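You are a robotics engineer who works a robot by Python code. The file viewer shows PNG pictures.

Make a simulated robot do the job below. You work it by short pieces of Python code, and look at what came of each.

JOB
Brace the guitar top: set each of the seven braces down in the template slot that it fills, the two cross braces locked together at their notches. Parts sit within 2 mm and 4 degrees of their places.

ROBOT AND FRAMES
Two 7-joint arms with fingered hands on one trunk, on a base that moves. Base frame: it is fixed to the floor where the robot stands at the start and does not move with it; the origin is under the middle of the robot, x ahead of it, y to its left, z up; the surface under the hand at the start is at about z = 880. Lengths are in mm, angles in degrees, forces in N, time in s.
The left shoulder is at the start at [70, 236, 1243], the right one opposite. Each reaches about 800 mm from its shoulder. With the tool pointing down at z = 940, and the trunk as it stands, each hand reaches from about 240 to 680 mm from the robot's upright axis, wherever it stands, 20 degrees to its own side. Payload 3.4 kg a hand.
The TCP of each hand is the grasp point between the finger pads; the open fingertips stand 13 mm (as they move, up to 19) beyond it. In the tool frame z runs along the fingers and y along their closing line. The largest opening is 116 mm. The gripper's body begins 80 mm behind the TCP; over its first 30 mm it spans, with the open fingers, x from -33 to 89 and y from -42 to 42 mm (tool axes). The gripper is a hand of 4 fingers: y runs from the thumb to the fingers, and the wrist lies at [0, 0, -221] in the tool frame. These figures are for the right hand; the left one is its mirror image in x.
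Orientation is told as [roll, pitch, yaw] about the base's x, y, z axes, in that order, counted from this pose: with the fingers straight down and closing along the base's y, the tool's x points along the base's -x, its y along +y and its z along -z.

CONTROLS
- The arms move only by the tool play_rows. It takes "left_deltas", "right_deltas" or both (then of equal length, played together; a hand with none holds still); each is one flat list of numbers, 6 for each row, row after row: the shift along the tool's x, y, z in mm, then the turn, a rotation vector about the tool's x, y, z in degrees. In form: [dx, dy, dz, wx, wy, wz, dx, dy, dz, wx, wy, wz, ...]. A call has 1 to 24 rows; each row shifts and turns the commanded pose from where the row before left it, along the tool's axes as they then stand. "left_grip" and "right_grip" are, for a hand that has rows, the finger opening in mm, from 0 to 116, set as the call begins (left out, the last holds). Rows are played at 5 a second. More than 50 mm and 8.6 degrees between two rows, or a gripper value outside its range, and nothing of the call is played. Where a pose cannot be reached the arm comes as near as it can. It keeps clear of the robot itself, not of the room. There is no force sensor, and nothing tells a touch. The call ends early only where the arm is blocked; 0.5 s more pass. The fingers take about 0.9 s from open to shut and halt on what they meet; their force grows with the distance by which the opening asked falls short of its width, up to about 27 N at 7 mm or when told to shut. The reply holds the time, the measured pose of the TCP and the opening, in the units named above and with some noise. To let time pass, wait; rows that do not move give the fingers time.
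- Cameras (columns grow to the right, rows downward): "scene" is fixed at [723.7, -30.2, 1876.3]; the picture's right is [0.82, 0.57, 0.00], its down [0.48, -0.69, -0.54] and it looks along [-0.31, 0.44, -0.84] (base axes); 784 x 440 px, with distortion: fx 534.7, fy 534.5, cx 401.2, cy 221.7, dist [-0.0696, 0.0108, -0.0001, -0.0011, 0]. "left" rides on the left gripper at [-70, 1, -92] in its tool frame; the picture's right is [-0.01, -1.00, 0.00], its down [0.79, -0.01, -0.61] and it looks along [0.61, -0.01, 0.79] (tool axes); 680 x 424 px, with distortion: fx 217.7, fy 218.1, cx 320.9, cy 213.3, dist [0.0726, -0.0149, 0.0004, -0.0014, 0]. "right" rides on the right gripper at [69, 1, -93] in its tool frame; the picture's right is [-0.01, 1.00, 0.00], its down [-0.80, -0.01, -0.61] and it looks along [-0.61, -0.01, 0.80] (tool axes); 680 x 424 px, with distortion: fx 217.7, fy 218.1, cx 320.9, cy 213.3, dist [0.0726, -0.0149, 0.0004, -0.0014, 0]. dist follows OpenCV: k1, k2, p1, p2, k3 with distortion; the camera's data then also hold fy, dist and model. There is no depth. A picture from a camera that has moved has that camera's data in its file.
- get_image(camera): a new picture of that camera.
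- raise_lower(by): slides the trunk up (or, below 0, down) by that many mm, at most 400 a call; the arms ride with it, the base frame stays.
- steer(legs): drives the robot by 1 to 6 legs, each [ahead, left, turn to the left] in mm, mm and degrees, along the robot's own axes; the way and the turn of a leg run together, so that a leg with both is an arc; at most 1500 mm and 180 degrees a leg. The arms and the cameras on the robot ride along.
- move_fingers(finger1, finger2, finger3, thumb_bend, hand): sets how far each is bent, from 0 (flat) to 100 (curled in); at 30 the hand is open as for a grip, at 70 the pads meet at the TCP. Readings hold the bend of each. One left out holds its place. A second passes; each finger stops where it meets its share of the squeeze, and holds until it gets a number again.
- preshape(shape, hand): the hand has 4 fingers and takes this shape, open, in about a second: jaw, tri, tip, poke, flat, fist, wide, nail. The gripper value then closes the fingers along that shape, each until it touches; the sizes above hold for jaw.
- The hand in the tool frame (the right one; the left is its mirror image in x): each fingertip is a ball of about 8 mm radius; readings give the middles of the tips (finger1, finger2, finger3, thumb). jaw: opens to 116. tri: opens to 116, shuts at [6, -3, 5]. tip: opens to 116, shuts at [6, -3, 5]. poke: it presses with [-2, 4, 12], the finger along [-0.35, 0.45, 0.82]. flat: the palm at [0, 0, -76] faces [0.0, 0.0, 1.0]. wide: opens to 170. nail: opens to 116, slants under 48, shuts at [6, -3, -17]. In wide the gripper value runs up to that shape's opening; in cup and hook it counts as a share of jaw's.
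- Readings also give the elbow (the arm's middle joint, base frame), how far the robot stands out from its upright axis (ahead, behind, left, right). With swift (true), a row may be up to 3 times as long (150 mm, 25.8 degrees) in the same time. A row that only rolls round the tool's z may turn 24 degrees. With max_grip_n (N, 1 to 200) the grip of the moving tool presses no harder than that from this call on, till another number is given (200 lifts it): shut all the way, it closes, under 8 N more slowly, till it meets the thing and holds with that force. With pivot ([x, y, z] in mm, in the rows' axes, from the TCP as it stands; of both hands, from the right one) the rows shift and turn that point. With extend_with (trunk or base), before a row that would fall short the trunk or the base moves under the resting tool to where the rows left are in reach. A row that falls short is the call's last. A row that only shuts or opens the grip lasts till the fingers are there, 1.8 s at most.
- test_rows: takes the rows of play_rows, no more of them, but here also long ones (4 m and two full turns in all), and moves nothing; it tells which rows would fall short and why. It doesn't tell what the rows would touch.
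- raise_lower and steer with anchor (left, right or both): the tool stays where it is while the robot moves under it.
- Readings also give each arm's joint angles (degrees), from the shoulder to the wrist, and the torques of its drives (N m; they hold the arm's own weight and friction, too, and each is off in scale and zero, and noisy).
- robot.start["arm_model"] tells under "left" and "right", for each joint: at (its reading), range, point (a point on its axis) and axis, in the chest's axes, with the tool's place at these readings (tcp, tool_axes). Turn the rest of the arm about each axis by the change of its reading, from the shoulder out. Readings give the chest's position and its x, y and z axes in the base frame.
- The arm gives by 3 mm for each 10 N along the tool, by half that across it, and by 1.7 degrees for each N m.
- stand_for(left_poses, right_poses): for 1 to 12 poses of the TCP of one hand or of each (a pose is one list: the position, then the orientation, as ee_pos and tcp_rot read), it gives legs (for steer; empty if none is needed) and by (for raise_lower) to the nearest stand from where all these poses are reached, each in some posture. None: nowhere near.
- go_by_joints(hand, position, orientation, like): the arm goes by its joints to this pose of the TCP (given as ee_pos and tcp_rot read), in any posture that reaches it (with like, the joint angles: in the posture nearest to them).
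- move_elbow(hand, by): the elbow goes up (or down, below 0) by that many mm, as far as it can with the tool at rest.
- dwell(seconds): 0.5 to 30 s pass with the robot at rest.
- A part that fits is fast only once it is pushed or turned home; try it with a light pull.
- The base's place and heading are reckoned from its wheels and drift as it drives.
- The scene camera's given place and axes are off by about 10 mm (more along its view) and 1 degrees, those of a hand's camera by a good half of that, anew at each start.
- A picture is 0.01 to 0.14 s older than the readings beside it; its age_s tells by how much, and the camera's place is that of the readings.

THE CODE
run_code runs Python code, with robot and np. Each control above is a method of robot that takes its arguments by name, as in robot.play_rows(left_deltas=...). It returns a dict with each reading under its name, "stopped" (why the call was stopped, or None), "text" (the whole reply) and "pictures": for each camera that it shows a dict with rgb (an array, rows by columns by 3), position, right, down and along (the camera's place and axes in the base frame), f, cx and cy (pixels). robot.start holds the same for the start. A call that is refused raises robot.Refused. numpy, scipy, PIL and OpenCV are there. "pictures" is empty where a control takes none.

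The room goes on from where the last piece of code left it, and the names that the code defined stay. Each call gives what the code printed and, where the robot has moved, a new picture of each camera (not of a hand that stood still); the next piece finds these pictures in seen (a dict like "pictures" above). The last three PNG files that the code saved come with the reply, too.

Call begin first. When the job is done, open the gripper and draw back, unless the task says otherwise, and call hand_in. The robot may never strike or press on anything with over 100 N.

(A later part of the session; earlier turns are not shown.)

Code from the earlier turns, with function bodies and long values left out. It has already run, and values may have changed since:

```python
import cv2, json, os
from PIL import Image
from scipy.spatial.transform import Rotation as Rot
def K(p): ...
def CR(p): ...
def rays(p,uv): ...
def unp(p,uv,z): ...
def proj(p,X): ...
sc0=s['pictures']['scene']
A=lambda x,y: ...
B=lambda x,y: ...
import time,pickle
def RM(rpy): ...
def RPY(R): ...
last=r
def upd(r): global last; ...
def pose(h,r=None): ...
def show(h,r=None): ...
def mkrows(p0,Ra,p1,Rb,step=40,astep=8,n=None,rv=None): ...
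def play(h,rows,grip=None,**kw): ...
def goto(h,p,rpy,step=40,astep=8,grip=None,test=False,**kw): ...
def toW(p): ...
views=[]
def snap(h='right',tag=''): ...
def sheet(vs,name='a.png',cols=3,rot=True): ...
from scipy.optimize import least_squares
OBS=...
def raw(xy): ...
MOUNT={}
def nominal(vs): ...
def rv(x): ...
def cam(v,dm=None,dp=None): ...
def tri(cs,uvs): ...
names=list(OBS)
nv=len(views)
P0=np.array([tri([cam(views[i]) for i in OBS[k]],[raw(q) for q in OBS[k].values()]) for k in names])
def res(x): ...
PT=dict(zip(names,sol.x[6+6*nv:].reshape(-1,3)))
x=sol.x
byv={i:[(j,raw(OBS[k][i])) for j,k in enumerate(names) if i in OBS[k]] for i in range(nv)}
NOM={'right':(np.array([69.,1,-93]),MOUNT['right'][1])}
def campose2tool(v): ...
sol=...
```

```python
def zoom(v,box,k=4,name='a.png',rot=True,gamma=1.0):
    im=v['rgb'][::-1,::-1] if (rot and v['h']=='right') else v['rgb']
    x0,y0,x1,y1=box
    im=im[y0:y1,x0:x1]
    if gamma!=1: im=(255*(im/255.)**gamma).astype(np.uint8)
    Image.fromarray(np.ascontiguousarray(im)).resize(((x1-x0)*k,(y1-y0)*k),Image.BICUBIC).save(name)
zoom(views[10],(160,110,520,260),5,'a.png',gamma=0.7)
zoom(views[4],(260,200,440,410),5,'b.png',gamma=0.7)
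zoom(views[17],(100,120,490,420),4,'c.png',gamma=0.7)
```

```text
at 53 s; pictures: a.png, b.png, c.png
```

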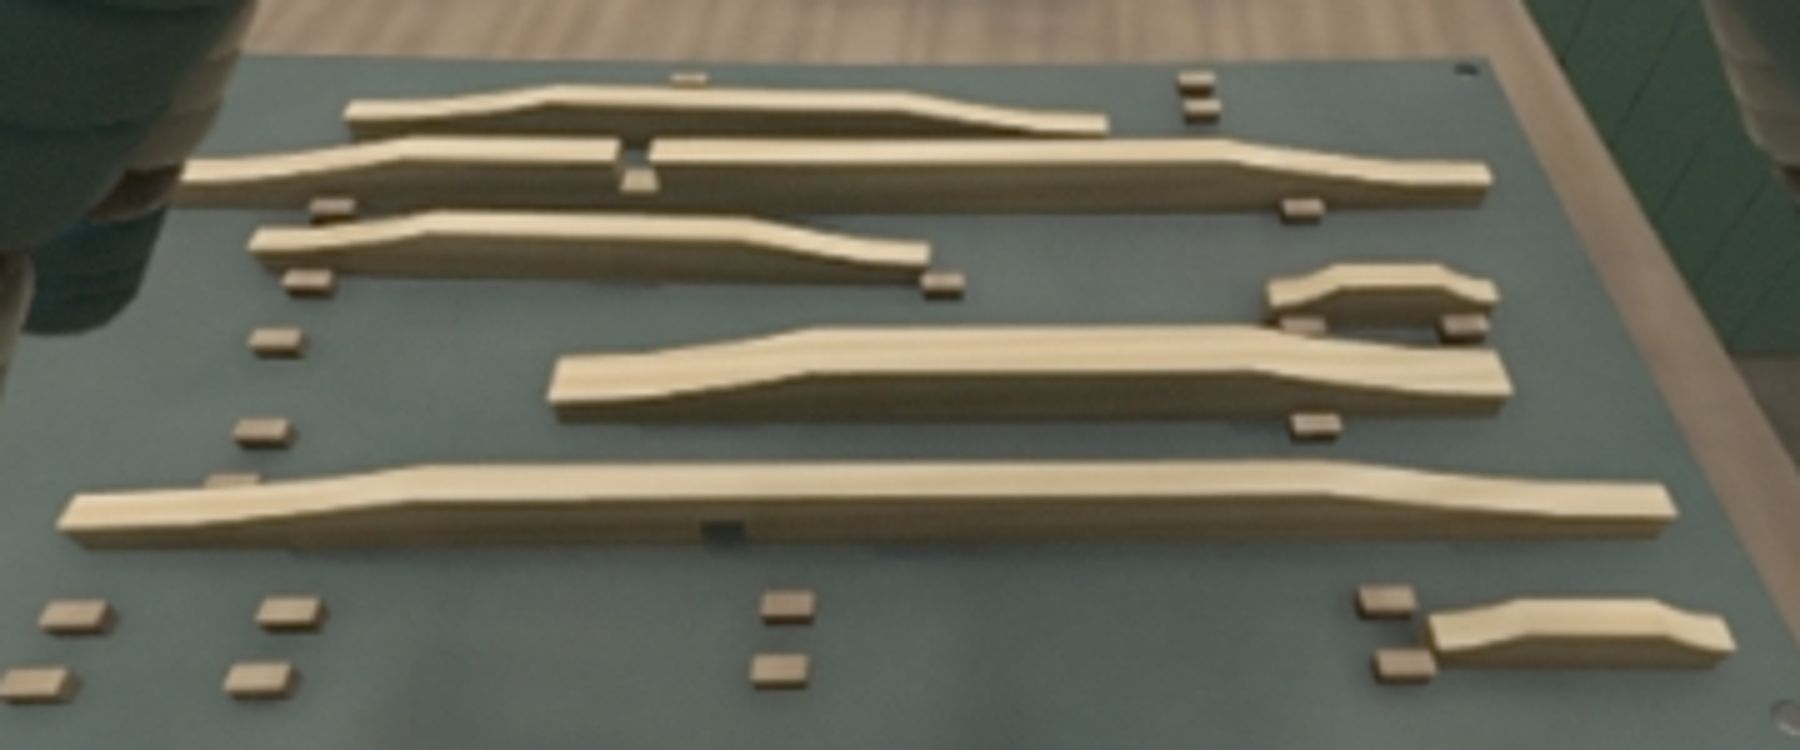

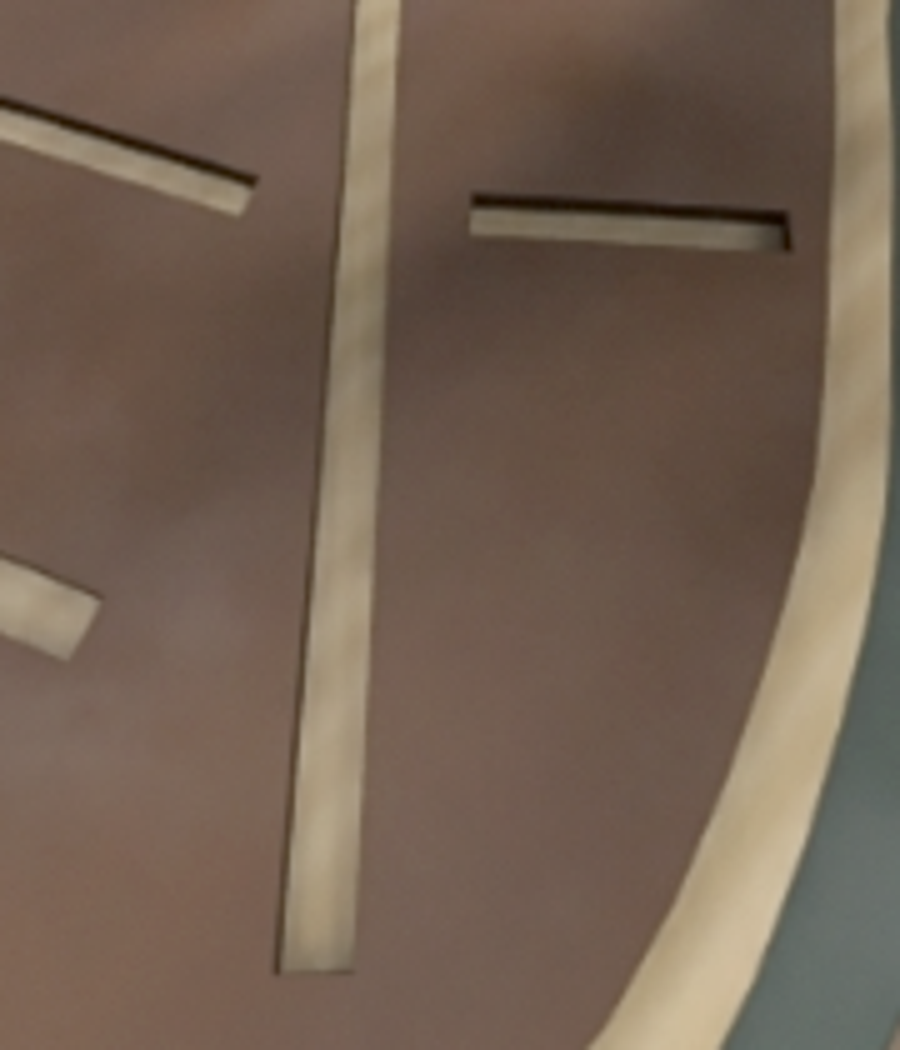

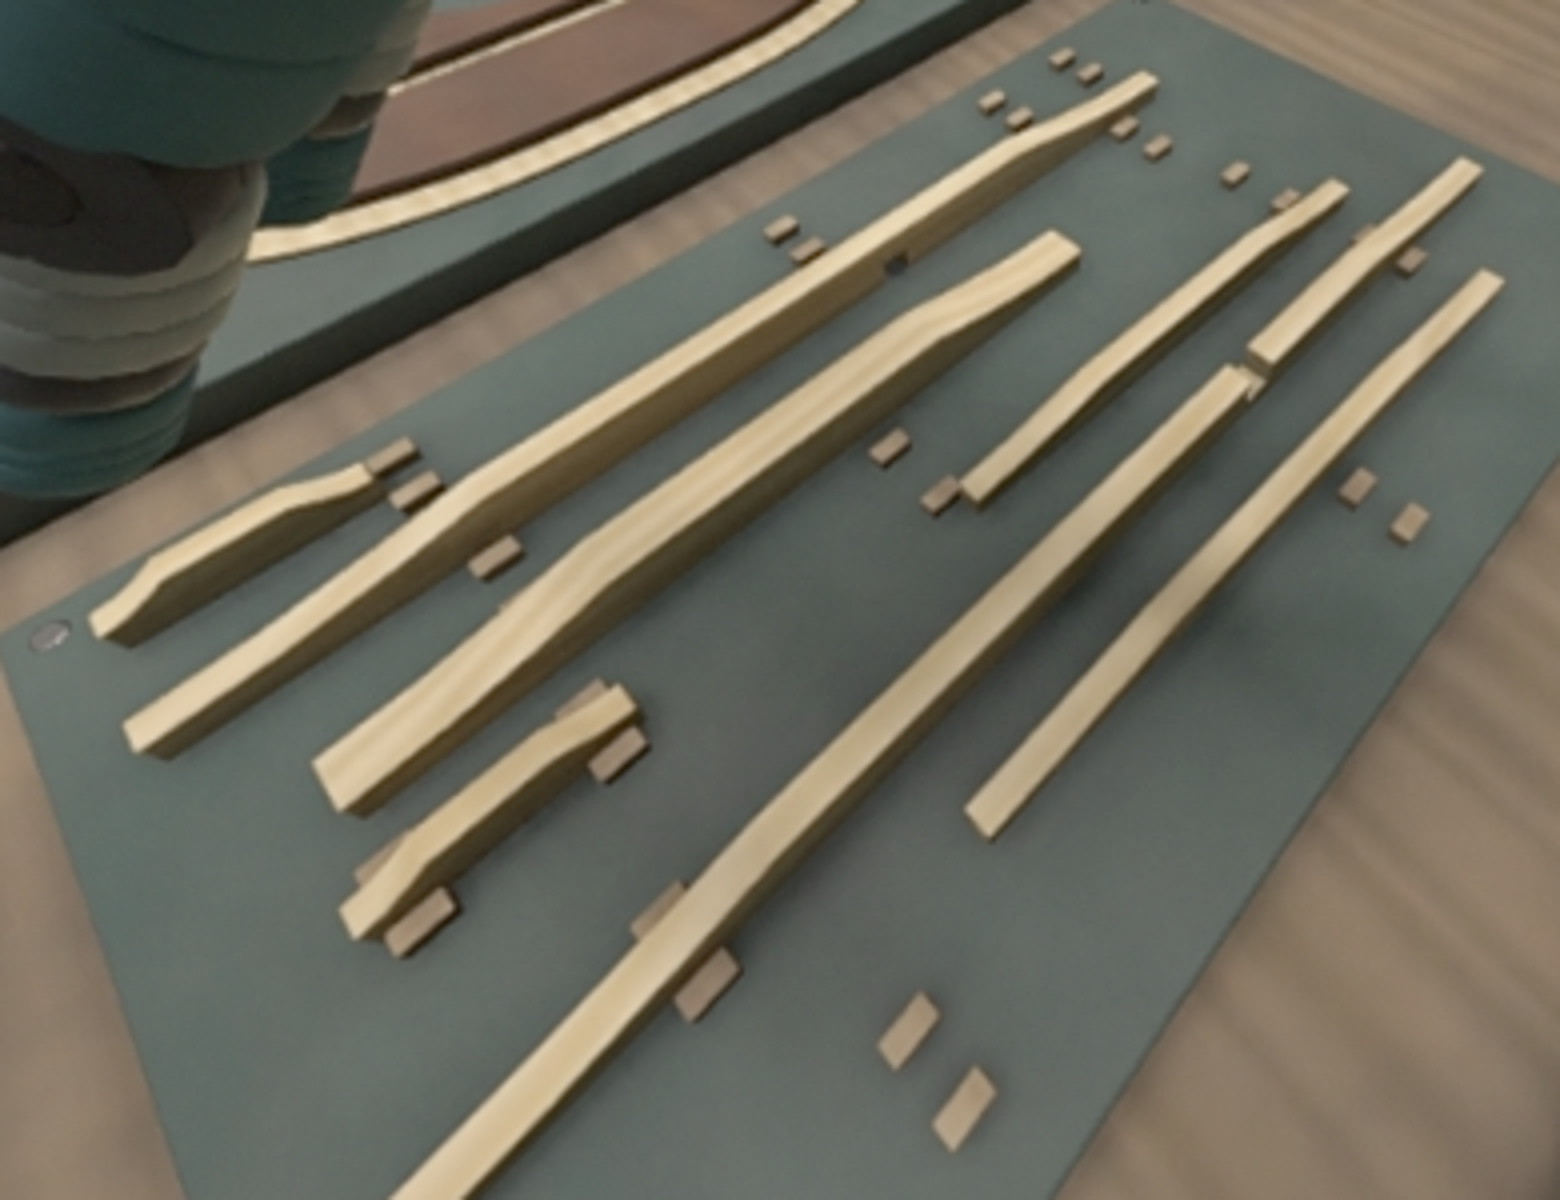

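```python
from scipy.ndimage import map_coordinates, gaussian_filter
x=sol.x
t_,R_=MOUNT['right']; MOUNT['right']=(t_+x[:3],rv(x[3:6])@R_)
for i,v in enumerate(views): v['dp']=x[6+6*i:12+6*i].copy()
PT=dict(zip(names,x[6+6*nv:].reshape(-1,3)))
def mk(k):
    a,b=PT[k+'_n'],PT[k+'_f'];d=b-a;m=(a+b)/2
    return [m[0],m[1],np.degrees(np.arctan2(d[1],d[0])),np.linalg.norm(d[:2])]
zoff=np.mean([PT[k][2] for k in names if k[0]=='B'])
SL={k:np.array(mk(k)+[w]) for k,w in dict(T=14,x1=9,x2=9,tl=8,ts=8,fa=8,fb=8).items()}   # cx,cy,ang,L,W
ZS=np.array([zoff+8.5,4.0,0,0])  # template top z at (560,600), slot depth, slopes du, dv (mm per m)
BR={k:np.array(mk('B'+k)+[w,zoff+h,zoff,lt]) for k,(w,h,lt) in dict(f1=(6,5,13),xA=(8,9,68),T=(12,9,55),f2=(6,5,13),t1=(6.5,8,42),xB=(8,9,68),t2=(6.5,8,55)).items()} # cx,cy,ang,L,W,ztop,zend,Lt
def loc2w(m,s,t,z):
    a=np.radians(m[2]);c,sn=np.cos(a),np.sin(a)
    return np.c_[m[0]+s*c-t*sn,m[1]+s*sn+t*c,z+0*s]
def slot_pts(m,zs,S):   # S rows: a(-1..1 along), b(-1..1 across), lev (0 rim,1 floor)
    P=loc2w(m,S[:,0]*m[3]/2,S[:,1]*m[4]/2,zs[0]-S[:,2]*zs[1])
    P[:,2]+=((P[:,0]-560)*zs[2]+(P[:,1]-600)*zs[3])/1000
    return P
def prof(m,s):
    d=m[3]/2-np.abs(s); return m[6]+(m[5]-m[6])*np.clip(d/m[7],0,1)**2
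def brace_pts(m,S):
    s=S[:,0]*m[3]/2
    return loc2w(m,s,S[:,1]*m[4]/2,prof(m,s))
def outline(L,W,ds=3.0,ne=3):
    n=int(max(8,L/ds)); a=np.linspace(-1+4/L,1-4/L,n); e=np.linspace(-.45,.45,ne)
    S=np.vstack([np.c_[a,np.ones(n)],np.c_[a,-np.ones(n)],np.c_[np.ones(ne),e],np.c_[-np.ones(ne),e]])
    N=np.vstack([np.tile([0,1],(n,1)),np.tile([0,-1],(n,1)),np.tile([1,0],(ne,1)),np.tile([-1,0],(ne,1))]).astype(float)
    return np.c_[S,np.zeros(len(S))],N    # N outward
def prep(v):
    if 'g' not in v:
        im=v['rgb'].astype(float); lin=(im/255)**2.2
        v['g']=gaussian_filter(255*(lin[...,0]*.4+lin[...,1]*.6)**(1/1.0),0.5)
        v['sm']=gaussian_filter(im,(0.6,0.6,0))
        hsv=cv2.cvtColor(cv2.GaussianBlur(v['rgb'],(5,5),0),cv2.COLOR_RGB2HSV)
        teal=((hsv[...,0]>80)&(hsv[...,0]<105)&(hsv[...,1]>85)).astype(np.uint8)
        v['bad']=cv2.dilate(cv2.morphologyEx(teal,cv2.MORPH_OPEN,np.ones((5,5),np.uint8)),np.ones((7,7),np.uint8))>0
    return v
def measure(v,c,P,Pt,Pin,rng=2.5,minc=1.45):
    # P edge points, Pt points a bit along the edge, Pin points on the bright side
    prep(v)
    front=((P-c['position'])@c['along'])>20
    cc=(P-c['position'])@CR(c); front&=(np.hypot(cc[:,0],cc[:,1])<1.9*cc[:,2])
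    u=proj(c,P);t=proj(c,Pt)-u;t/=np.linalg.norm(t,axis=1)[:,None]+1e-9
    n=np.c_[-t[:,1],t[:,0]]; n*=np.sign(((proj(c,Pin)-u)*n).sum(1))[:,None]
    H,Wd=v['g'].shape
    ok=front&(u[:,0]>5)&(u[:,0]<Wd-6)&(u[:,1]>5)&(u[:,1]<H-6)
    u=np.where(ok[:,None],u,50); n=np.nan_to_num(n)
    o=np.arange(-rng-1.5,rng+1.51,0.25)
    q=u[:,None]+o[None,:,None]*n[:,None]
    g=map_coordinates(v['g'],[q[...,1],q[...,0]],order=3,mode='nearest')
    gr=(g[:,2:]-g[:,:-2]); oo=o[1:-1]; gs=gr.copy(); gs[:,:5]=-1e9; gs[:,-5:]=-1e9
    j=gs.argmax(1); ii=np.arange(len(u))
    a,b,d=gr[ii,j-1],gr[ii,j],gr[ii,j+1]
    off=oo[j]+0.25*np.clip(0.5*(a-d)/(a-2*b+d-1e-9),-1,1)
    hi=g[ii,np.clip(j+1+5,0,len(o)-1)];lo=g[ii,np.clip(j+1-5,0,len(o)-1)]
    m=u+off[:,None]*n; qi=m+1.3*n
    col=np.stack([map_coordinates(v['sm'][...,k],[qi[:,1],qi[:,0]],order=1,mode='nearest') for k in range(3)],1)
    wood=(col[:,0]>col[:,2]*1.2)&(col[:,1]>col[:,0]*.76)&(col[:,0]>col[:,1]*1.03)&(col[:,0]>85)
    ok&=(b>=a)&(b>=d)&(hi>lo*minc+2)&wood&~v['bad'][np.clip(m[:,1].astype(int),0,H-1),np.clip(m[:,0].astype(int),0,Wd-1)]
    return ok,m,n
def slot_obs(v,c,k,rng=2.5):
    m=SL[k];S,N=outline(m[3],m[4])
    a=np.radians(m[2]);Nw=np.c_[N[:,0]*np.cos(a)-N[:,1]*np.sin(a),N[:,0]*np.sin(a)+N[:,1]*np.cos(a)]
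    P=slot_pts(m,ZS,S);d=P-c['position'];sl=(d[:,:2]*Nw).sum(1)/-d[:,2]  # >0: wall faces camera
    S[:,2]=sl>0
    good=np.where(N[:,0]!=0,True,np.abs(sl)*ZS[1]<m[4]*0.55)
    # ends: floor must show
    latsl=np.abs((d[:,:2]@np.array([-np.sin(a),np.cos(a)]))/-d[:,2]); good&=~((N[:,0]!=0)&(latsl*ZS[1]>m[4]*0.3))
    if k in('x1','x2'):
        o=SL['x2' if k=='x1' else 'x1'];ao=np.radians(o[2]);good&=np.abs((P[:,:2]-o[:2])@np.array([-np.sin(ao),np.cos(ao)]))>10
    T=np.c_[-N[:,1]/m[3],N[:,0]/m[4],0*N[:,0]];I=np.c_[-N[:,0]/m[3],-N[:,1]/m[4],0*N[:,0]]
    ok,mm,n=measure(v,c,slot_pts(m,ZS,S),slot_pts(m,ZS,S+T),slot_pts(m,ZS,S+I),rng); ok&=good
    return S[ok],mm[ok],n[ok]
def brace_obs(v,c,m,rng=2.5,f=None):
    f=f or (lambda S:brace_pts(m,S))
    S,N=outline(m[3],m[4],ds=3.0 if m[3]>100 else 1.5)
    T=np.c_[-N[:,1]/m[3],N[:,0]/m[4],0*N[:,0]];I=np.c_[-N[:,0]/m[3],-N[:,1]/m[4],0*N[:,0]]
    ok,mm,n=measure(v,c,f(S),f(S+T),f(S+I),rng)
    return S[ok],mm[ok],n[ok]
def gn(fun,x0,it=4,eps=1e-3,nrob=None,k=1.0):
    x=x0.copy()
    for _ in range(it):
        r=fun(x);J=np.empty((len(r),len(x)))
        for j in range(len(x)):
            xx=x.copy();xx[j]+=eps;J[:,j]=(fun(xx)-r)/eps
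        w=np.ones(len(r));nr=len(r) if nrob is None else nrob
        for _2 in range(4):
            Hh=J.T@(J*w[:,None]);dx=-np.linalg.solve(Hh+1e-9*np.eye(len(x)),J.T@(w*r))
            rr=r+J@dx; w[:nr]=1/(1+(rr[:nr]/k)**2)
        x+=dx
    return x,fun(x),np.linalg.inv(Hh+1e-9*np.eye(len(x)))
sk=list(SL);bk=list(BR)
def bundle(vs,rng,it=2):
    global ZS
    ob=[]
    for v in vs:
        c=cam(v)
        ob.append(([(k,)+slot_obs(v,c,k,rng) for k in sk],[(k,)+brace_obs(v,c,BR[k],rng) for k in bk]))
    n=len(vs)
    x0=np.r_[np.zeros(6),ZS,np.concatenate([SL[k] for k in sk]),np.concatenate([BR[k] for k in bk]),np.concatenate([v['dp'] for v in vs])]
    cache={}
    def fun(x):
        dm=x[:6];zs=x[6:10];sl=dict(zip(sk,x[10:45].reshape(7,5)));br=dict(zip(bk,x[45:101].reshape(7,8)));dp=x[101:].reshape(n,6);out=[]
        for i,v in enumerate(vs):
            key=(i,x[:101].tobytes(),dp[i].tobytes())
            if key not in cache:
                c=cam(v,dm,dp[i]);o=ob[i]
                P=np.vstack([slot_pts(sl[k],zs,S) for k,S,_,_ in o[0]]+[brace_pts(br[k],S) for k,S,_,_ in o[1]])
                M=np.vstack([q[2] for q in o[0]+o[1]]);N=np.vstack([q[3] for q in o[0]+o[1]])
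                cache[key]=((proj(c,P)-M)*N).sum(1)/0.4
            out.append(cache[key])
        out+= [(dp/np.array([.5,.5,.5,.08,.08,.08])).ravel(),dm/np.array([5,5,5,1,1,1]),(x[6:101]-x0[6:101])/10]
        return np.concatenate(out)
    nrob=sum(len(q[1]) for o in ob for q in o[0]+o[1])
    x,r,C=gn(fun,x0,it,nrob=nrob)
    t_,R_=MOUNT['right'];MOUNT['right']=(t_+x[:3],rv(x[3:6])@R_);ZS=x[6:10]
    for k,m in zip(sk,x[10:45].reshape(7,5)):SL[k]=m
    for k,m in zip(bk,x[45:101].reshape(7,8)):BR[k]=m
    for v,d in zip(vs,x[101:].reshape(n,6)):v['dp']=d
    print(nrob,'mad px',np.median(np.abs(r[:nrob]))*.4,'dm',x[:6],'sd',np.sqrt(np.diag(C))[:6])
    return ob
t0=time.time()
for rng in (3.5,2.5,2,1.5): ob=bundle(views,rng)
print(time.time()-t0,ZS,MOUNT['right'][0])
for k in sk:print(k,SL[k])
for k in bk:print(k,BR[k])
print(np.array([v['dp'] for v in views]).std(0))
```

```text
15499 mad px 0.08011882941141955 dm [-0.69 -0.34 -1.4  -0.09  0.19 -0.01] sd [0.22 0.22 0.92 0.03 0.02 0.04]
14628 mad px 0.0793698097052146 dm [ 0.04  0.03 -0.07  0.   -0.01  0.02] sd [0.22 0.22 0.92 0.03 0.03 0.04]
14605 mad px 0.07902426479933572 dm [ 0.    0.   -0.02  0.   -0.    0.  ] sd [0.22 0.22 0.92 0.03 0.03 0.04]
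14592 mad px 0.07894345385224338 dm [ 0.   -0.   -0.01 -0.   -0.    0.  ] sd [0.22 0.22 0.92 0.03 0.03 0.04]
32.67681837081909 [905.82   5.44  -0.47  -1.01] [ 69.89   1.26 -87.54]
T [580.21 401.78   0.32 210.46  13.57]
x1 [545.27 595.23 -44.63 345.89   8.6 ]
x2 [602.22 585.11  45.33 315.95   8.64]
tl [600.04 704.78  24.84 206.35   7.62]
ts [544.02 749.46  24.12 162.65   7.67]
fa [456.72 620.14  40.83  53.1    7.63]
fb [699.37 623.14 -40.06  52.64   7.5 ]
f1 [431.49 263.86  -0.27  52.13   6.6  903.43 898.23  13.96]
xA [561.2  233.8    0.16 314.33   7.62 906.39 898.29  67.48]
T [530.43 197.65   0.26 209.39  12.63 906.43 898.29  55.62]
f2 [446.44 171.11   0.24  52.09   6.65 903.47 898.34  13.94]
t1 [635.1  154.03  -1.1  161.38   6.57 904.46 898.2   43.24]
xB [581.58 126.74   0.25 344.56   7.63 906.48 898.34  67.79]
t2 [609.26 100.27  -0.88 205.05   6.58 904.47 898.3   54.59]
[0.43 0.4  0.5  0.04 0.05 0.07]
at 53 s; pictures: none, as the robot has not moved
```

```python
free_slots=set(sk); 
def localize(v,rngs=(5,3,1.5),verbose=True,prior=(.8,.15),excl=()):
    v.setdefault('dp',np.zeros(6))
    pr=np.array([prior[0]]*3+[prior[1]]*3)
    for rng in rngs:
        c=cam(v)
        P=[];M=[];N=[]
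        for k in free_slots:
            if k in excl: continue
            S,m,n=slot_obs(v,c,k,rng);P.append(slot_pts(SL[k],ZS,S));M.append(m);N.append(n)
        for k in BR:
            if k==HELD or ('B'+k) in excl: continue
            S,m,n=brace_obs(v,c,BR[k],rng);P.append(brace_pts(BR[k],S));M.append(m);N.append(n)
        P=np.vstack(P);M=np.vstack(M);N=np.vstack(N)
        fun=lambda x:np.r_[((proj(cam(v,None,x),P)-M)*N).sum(1)/0.4,x/pr]
        x,r_,C=gn(fun,v['dp'],3,nrob=len(P),k=1.0 if rng<2 else 2.0);v['dp']=x
    v['p']=v['tp']+x[:3];v['R']=rv(x[3:])@v['tR'];v['sd']=np.sqrt(np.diag(C))
    if verbose: print('loc',v['p'],RPY(v['R']),'n',len(P),'mad %.2f'%(np.median(np.abs(r_[:len(P)]))*.4),'dp',x,'sd',v['sd'])
    return v
HELD=None
def snap(h='right',tag=''):
    g=robot.get_image(camera=h)
    v=toW(g['pictures'][h]); v['h']=h; v['tag']=tag
    v['rp'],v['rR']=pose(h); v['w']=last[h+'_gripper_width']; v['tips']=np.array(last[h+'_fingertips'])
    v['cp'],v['cR']=campose2tool(v)
    v['tp']=(v['rp']+v['cp'])/2; v['tR']=Rot.from_matrix([v['rR'],v['cR']]).mean().as_matrix()
    views.append(v); return v
CUR={}
def look(h='right',wait=0.5,**kw):
    if wait: upd(robot.dwell(seconds=wait))
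    v=localize(snap(h),**kw); CUR[h]=(v['p'].copy(),v['R'].copy()); return v
def mv(p,rpy=None,R=None,h='right',step=35,astep=7,grip=None,n=None,**kw):
    # move from the best estimate of the present pose
    p0,Ra=CUR[h]; Rb=R if R is not None else (Ra if rpy is None else RM(rpy)); p=np.array(p,float)
    rows=mkrows(p0,Ra,p,Rb,step,astep,n)
    if len(rows)>3:
        for i in range(1):
            t=robot.test_rows(**{h+'_deltas':[float(x) for row in (rows if len(rows)<=24 else mkrows(p0,Ra,p,Rb,n=24)) for x in row]})['text']
            if 'short' in t: raise RuntimeError(t)
    r=play(h,rows,grip,**kw); CUR[h]=(p,Rb)
    if 'out of reach' in r['text'] or r.get('stopped'): CUR[h]=pose(h); raise RuntimeError(r['text'])
    return r
v=look()
mv([530,197.6,990],[0,0,0.26])
upd(robot.preshape(shape='jaw',hand='right'))
play('right',[[0]*6]*5,grip=20)
v=look(); print(v['w'],v['tips'])
mv([530.4,197.65,940],[0,0,0.26]); v=look(); 
zoom(v,(140,0,580,424),3,'a.png')
```

```text
loc [539.25 119.38 999.63] [ 0.02 -0.23 44.9 ] n 982 mad 0.05 dp [-0.2  -1.06  0.58  0.06 -0.03 -0.02] sd [0.11 0.06 0.12 0.05 0.03 0.02]
loc [529.67 197.33 989.8 ] [-0.32  0.09  0.61] n 651 mad 0.09 dp [-0.11 -0.66  0.36 -0.06 -0.04 -0.01] sd [0.08 0.04 0.04 0.02 0.02 0.01]
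19.8 [[ 18.9  17.7   4.5]
 [-18.8  18.9   4.3]
 [-18.3 -18.4   4.1]
 [ 18.6 -18.6   4.2]]
loc [529.7  197.94 941.89] [ 0.41 -0.12  0.1 ] n 417 mad 0.08 dp [ 0.27 -0.41  0.29  0.03  0.   -0.03] sd [0.06 0.05 0.05 0.05 0.02 0.01]
at 61 s; pictures: scene, right, a.png
```

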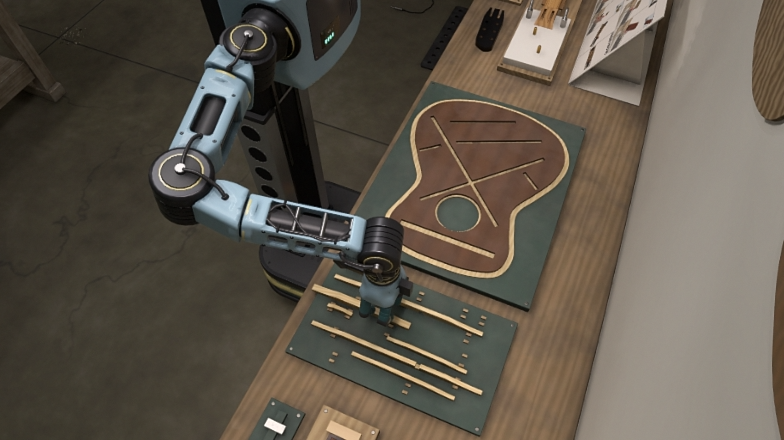

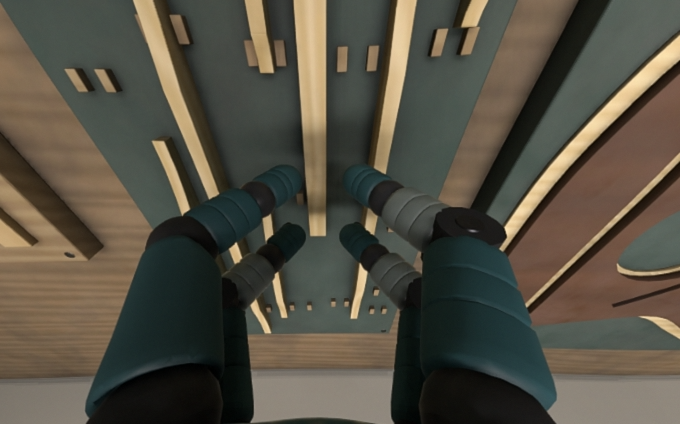

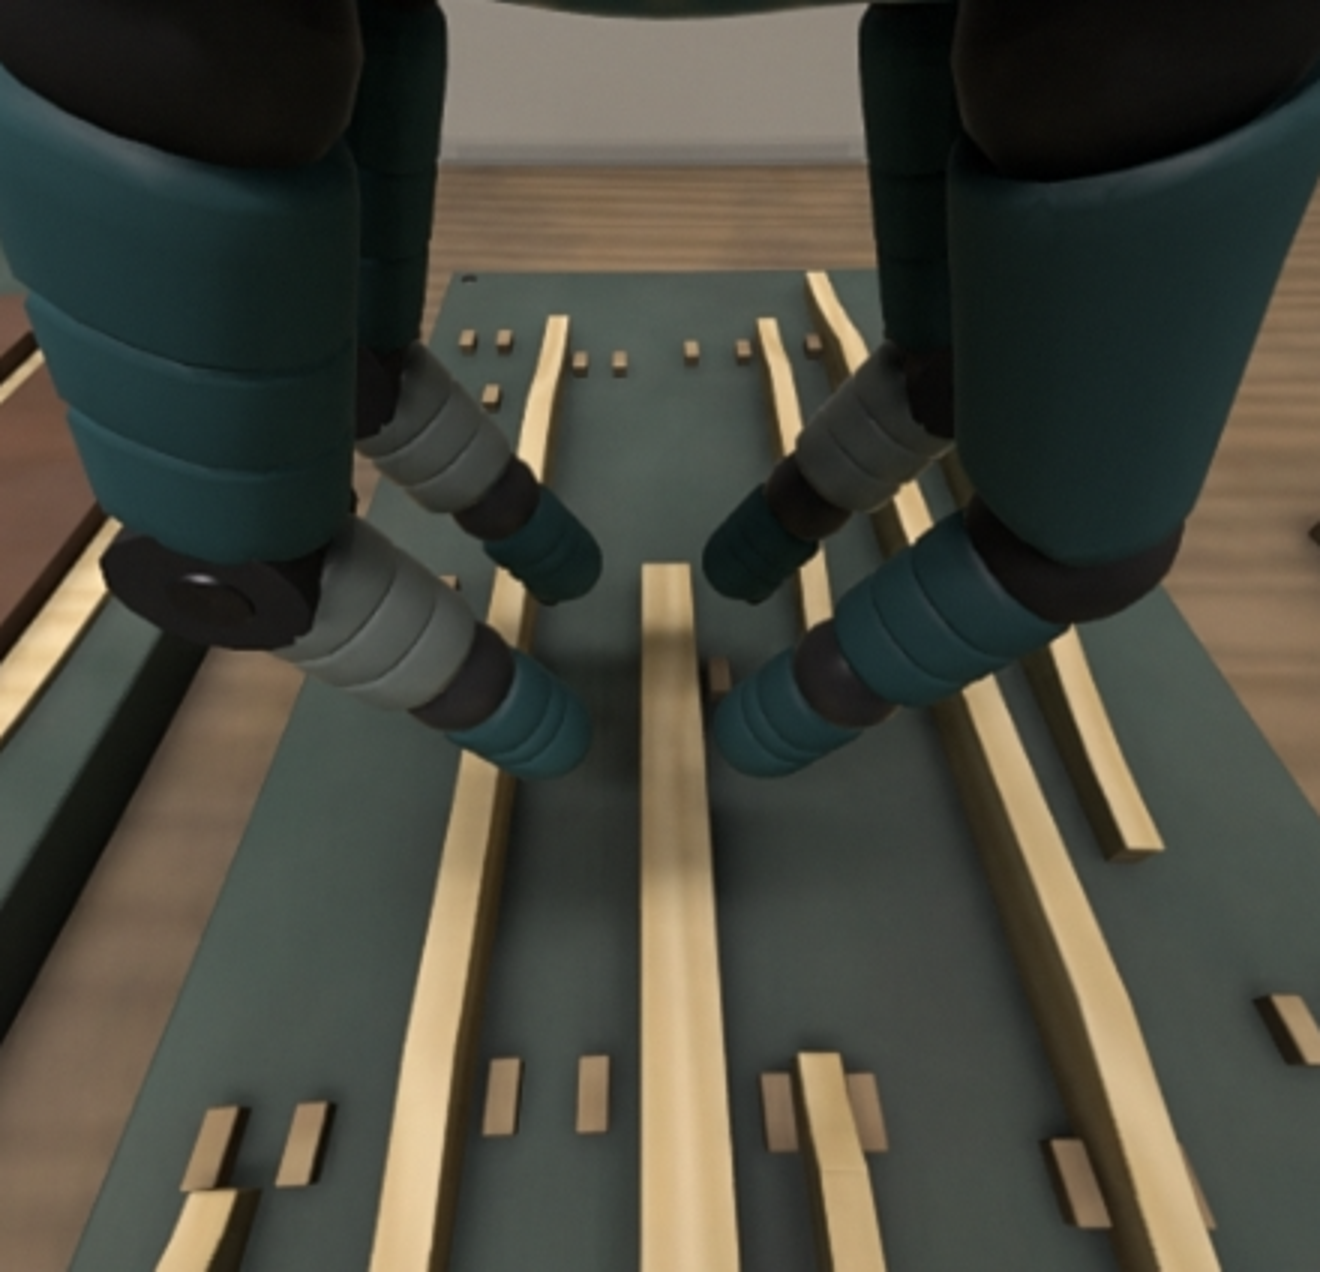

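```python
def overlay(v,name='a.png',k=2,box=None,extra=None,gamma=0.8,slots=True):
    c=cam(v); im=(255*(v['rgb']/255.)**gamma).astype(np.uint8)
    im=cv2.resize(im,None,fx=k,fy=k,interpolation=cv2.INTER_CUBIC)
    def dr(P,col):
        cc=(P-c['position'])@CR(c); ok=(cc[:,2]>10)&(np.hypot(cc[:,0],cc[:,1])<1.9*cc[:,2])
        for u in proj(c,P[ok]): cv2.circle(im,(int(round(((u[0]+.5)*k-.5)*8)),int(round(((u[1]+.5)*k-.5)*8))),6,col,-1,cv2.LINE_AA,3)
    if slots:
        for kk in SL: dr(slot_pts(SL[kk],ZS,outline(*SL[kk][3:5],ds=5)[0]),(0,255,255))
    for kk in BR:
        if kk!=HELD: dr(brace_pts(BR[kk],outline(*BR[kk][3:5],ds=5)[0]),(255,0,0))
    if extra is not None: dr(extra,(255,0,255))
    if v['h']=='right': im=im[::-1,::-1]
    if box: im=im[box[1]*k:box[3]*k,box[0]*k:box[2]*k]
    if name: Image.fromarray(np.ascontiguousarray(im)).save(name)
    return im
Image.fromarray(np.hstack([overlay(v,None,2,(180,60,540,424)) for v in views[-3:]])).save('a.png')
g=robot.get_image(camera='scene')['pictures']['scene']
Image.fromarray(np.hstack([cv2.resize(i[230:440,270:540],None,fx=3,fy=3,interpolation=cv2.INTER_CUBIC) for i in (sc0['rgb'],g['rgb'])])).save('b.png')
```

```text
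at 61 s; pictures: b.png
```

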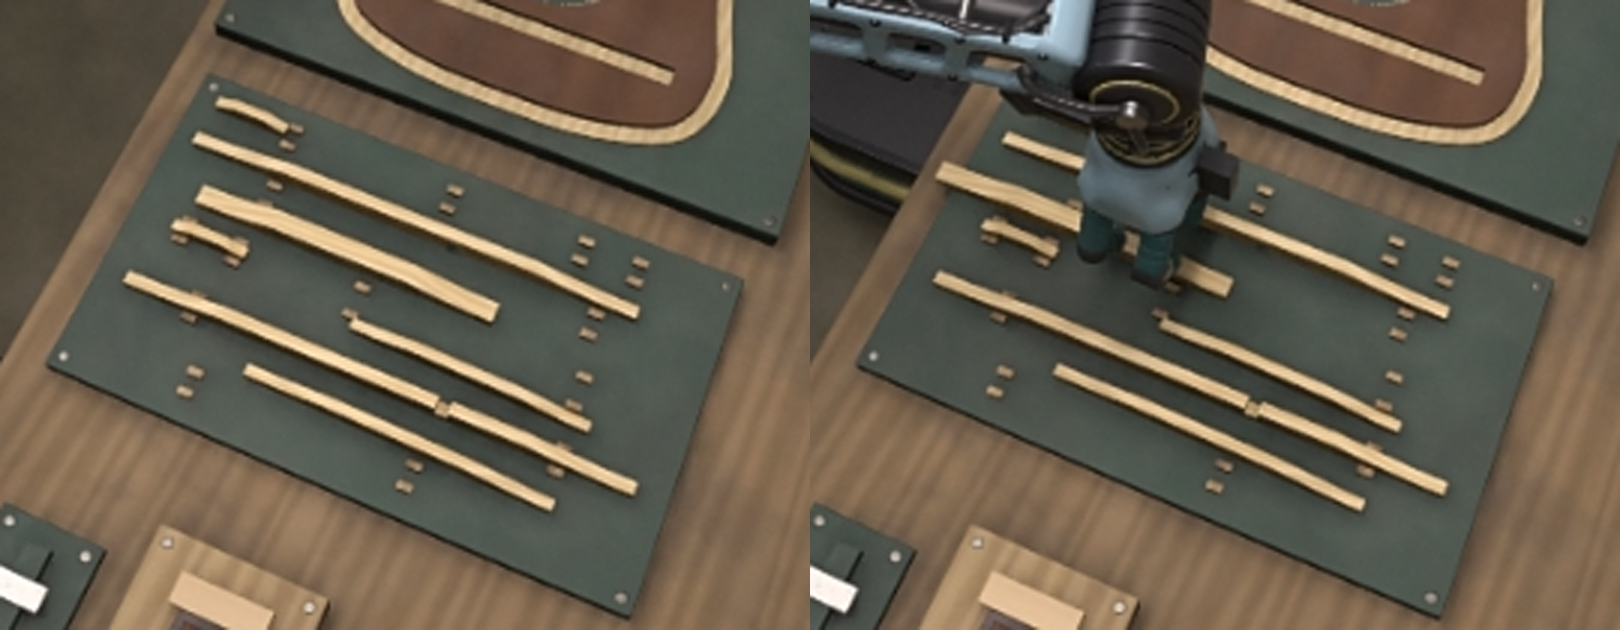

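View /workdir/runs/start0/a.png

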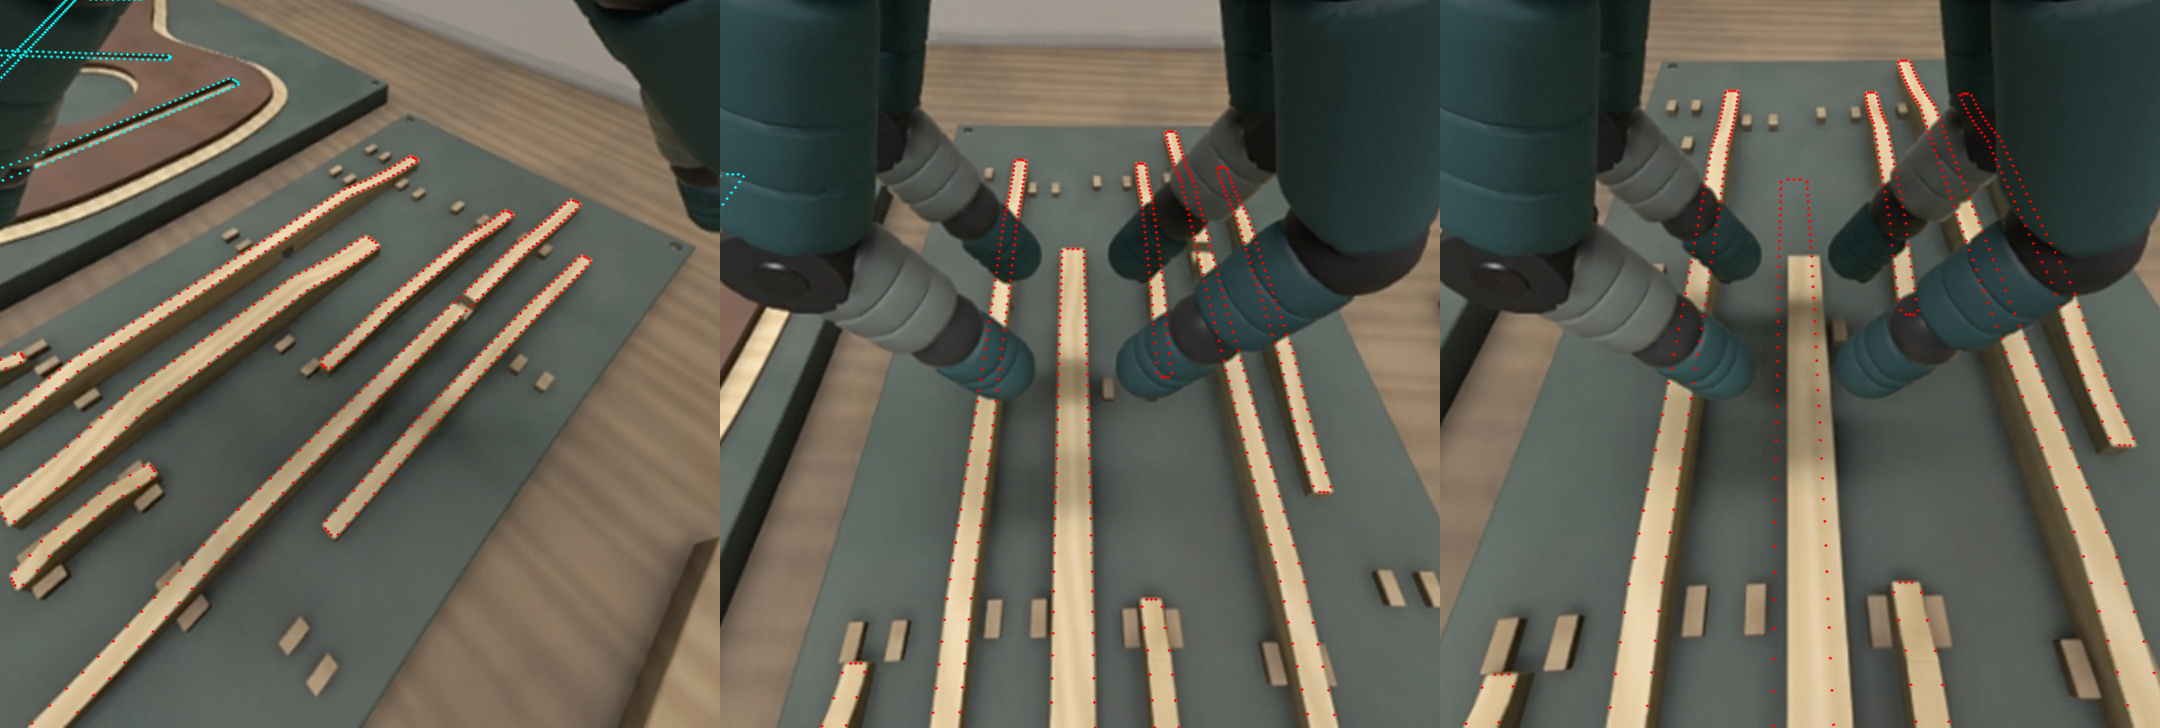

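```python
def fit_brace(k,vs,rngs=(6,3,1.5),verbose=True,dz=False):
    m0=BR[k].copy()
    def mm(x):
        m=m0.copy();m[:3]+=x[:3]
        if dz: m[5:7]+=x[3]
        return m
    x=np.zeros(4 if dz else 3)
    for rng in rngs:
        ob=[(cam(v),)+brace_obs(v,cam(v),mm(x),rng) for v in vs]
        n=sum(len(o[1]) for o in ob); ne=sum((np.abs(o[1][:,0])==1).sum() for o in ob)
        fun=lambda x:np.concatenate([((proj(c,brace_pts(mm(x),S))-M)*N).sum(1)/.4 for c,S,M,N in ob]+[x/20])
        x,r_,C=gn(fun,x,3,nrob=n,k=1 if rng<2 else 3)
    BR[k]=mm(x)
    if verbose: print('brace',k,BR[k][:3],'moved',x,'n',n,'ends',ne,'mad %.2f'%(np.median(np.abs(r_[:n]))*.4),'sd',np.sqrt(np.diag(C)))
    return x
v=views[-1]; localize(v,excl=('BT',))
e=unp(cam(v),[(317,236)],898.3)[0]; print(e)
BR['T'][0]=e[0]-BR['T'][3]/2; BR['T'][1]=e[1]-0.4
fit_brace('T',[v])
def tipoverlay(v,name,box=(270,130,440,290),k=7,gamma=0.55):
    t,Rm=MOUNT[v['h']]
    c=dict(v);c.update(position=t,right=Rm[:,0],down=Rm[:,1],along=Rm[:,2])
    im=cv2.resize((255*(v['rgb']/255.)**gamma).astype(np.uint8),None,fx=k,fy=k,interpolation=cv2.INTER_CUBIC)
    for T in v['tips']:
        d=T-t;d/=np.linalg.norm(d);a=np.cross(d,[0,1,0]);a/=np.linalg.norm(a);b=np.cross(d,a)
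        th=np.linspace(0,2*np.pi,40);P=T+8*(np.outer(np.cos(th),a)+np.outer(np.sin(th),b))
        for u in proj(c,np.vstack([P,T])): cv2.circle(im,(int((u[0]+.5)*k),int((u[1]+.5)*k)),2,(255,0,0),-1)
    if v['h']=='right': im=im[::-1,::-1]
    Image.fromarray(np.ascontiguousarray(im[box[1]*k:box[3]*k,box[0]*k:box[2]*k])).save(name)
tipoverlay(v,'a.png')
```

```text
loc [529.7  197.94 941.89] [ 0.41 -0.12  0.1 ] n 417 mad 0.08 dp [ 0.27 -0.41  0.29  0.03  0.   -0.03] sd [0.06 0.05 0.05 0.05 0.02 0.01]
[585.14 193.85 898.3 ]
brace T [479.85 194.08   0.15] moved [-0.59  0.63 -0.11] n 90 ends 3 mad 0.10 sd [0.26 0.03 0.04]
at 61 s; pictures: a.png
```

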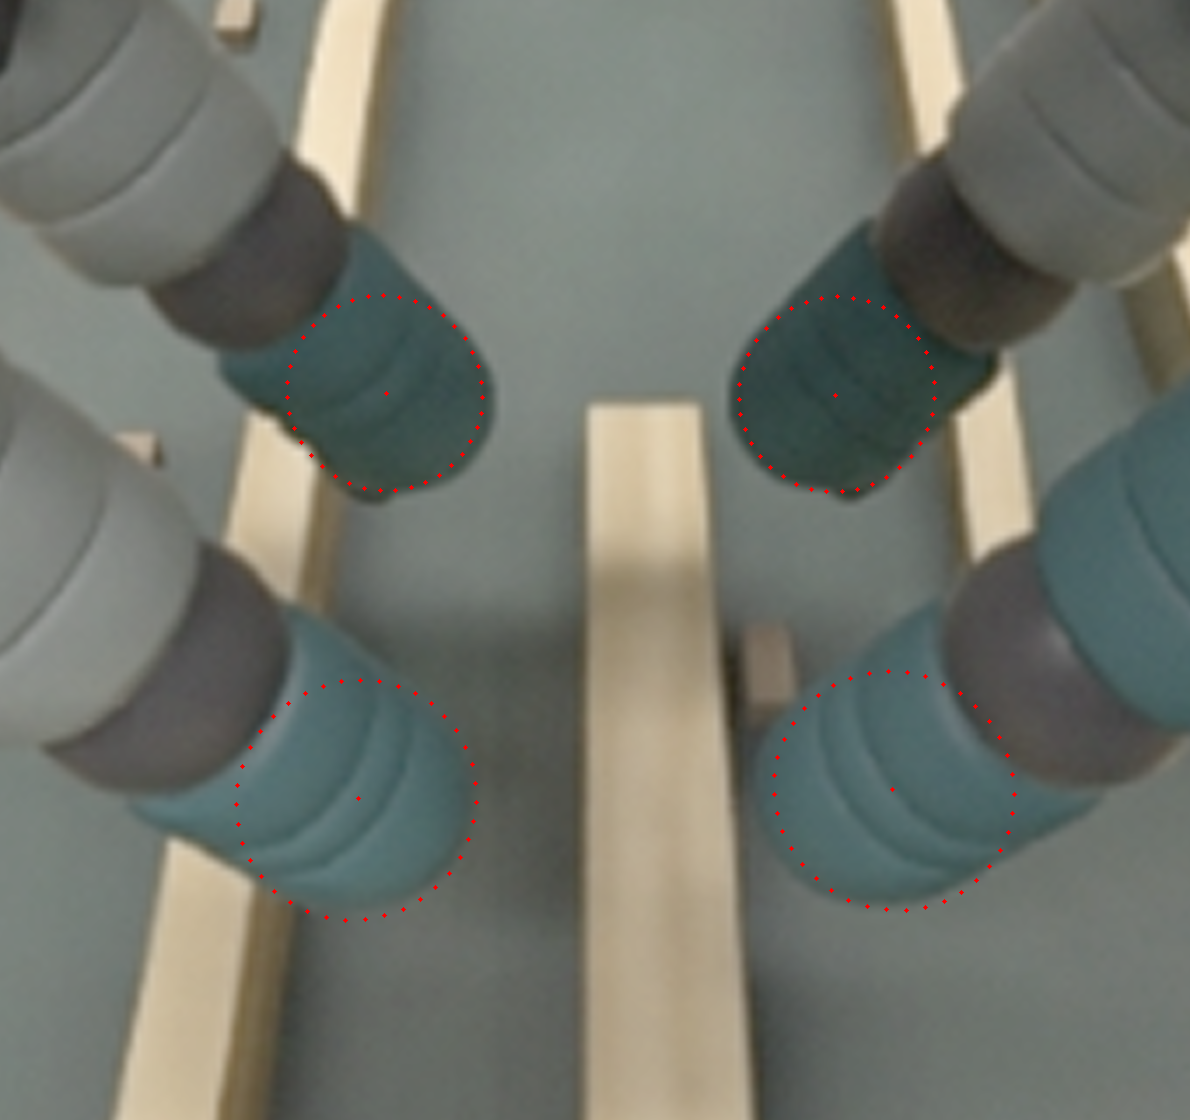

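```python
def perr(v,p,R): return p-v['p'], Rot.from_matrix(R@v['R'].T).as_rotvec(degrees=True)
def servo(p,R,tol=0.3,atol=0.12,it=6,gain=1.0,v=None,**kw):
    p=np.array(p,float)
    for i in range(it+1):
        if v is None or i>0: v=look(verbose=False,**kw)
        e,a=perr(v,p,R); print('  err',e,a,'sd',v['sd'][:3])
        if (np.abs(e).max()<tol and np.abs(a).max()<atol) or i==it: break
        mv(v['p']+gain*e,R=rv(gain*a)@v['R'])
    return v
def bpose(m,s,z,flip=False):
    return loc2w(m,np.array([s*1.]),0,z)[0],RM([0,0,m[2]+(180 if flip else 0)])
p_,R_=bpose(BR['T'],26,926)
mv(p_,R=R_)
v=servo(p_,R_)
fit_brace('T',[v])
overlay(v,'a.png',2)
```

```text
err [ 0.11 -1.25 -1.14] [ 0.29 -0.17  0.05] sd [0.06 0.03 0.03]
  err [-0.52  0.2   1.72] [0.1  0.2  0.05] sd [0.06 0.02 0.02]
  err [-0.1   0.09  0.87] [-0.38 -0.05  0.05] sd [0.06 0.02 0.02]
  err [-0.19  0.71 -0.64] [0.08 0.09 0.06] sd [0.06 0.03 0.03]
  err [-0.19 -0.47  0.29] [0.07 0.08 0.05] sd [0.06 0.02 0.03]
  err [-0.17  0.25  0.52] [ 0.08  0.01 -0.45] sd [0.06 0.02 0.02]
  err [-0.22  0.93 -0.27] [ 0.06 -0.04  0.05] sd [0.06 0.02 0.03]
brace T [479.83 194.06   0.08] moved [-0.02 -0.02 -0.07] n 96 ends 3 mad 0.11 sd [0.3  0.02 0.03]
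at 69 s; pictures: scene, right, a.png
```

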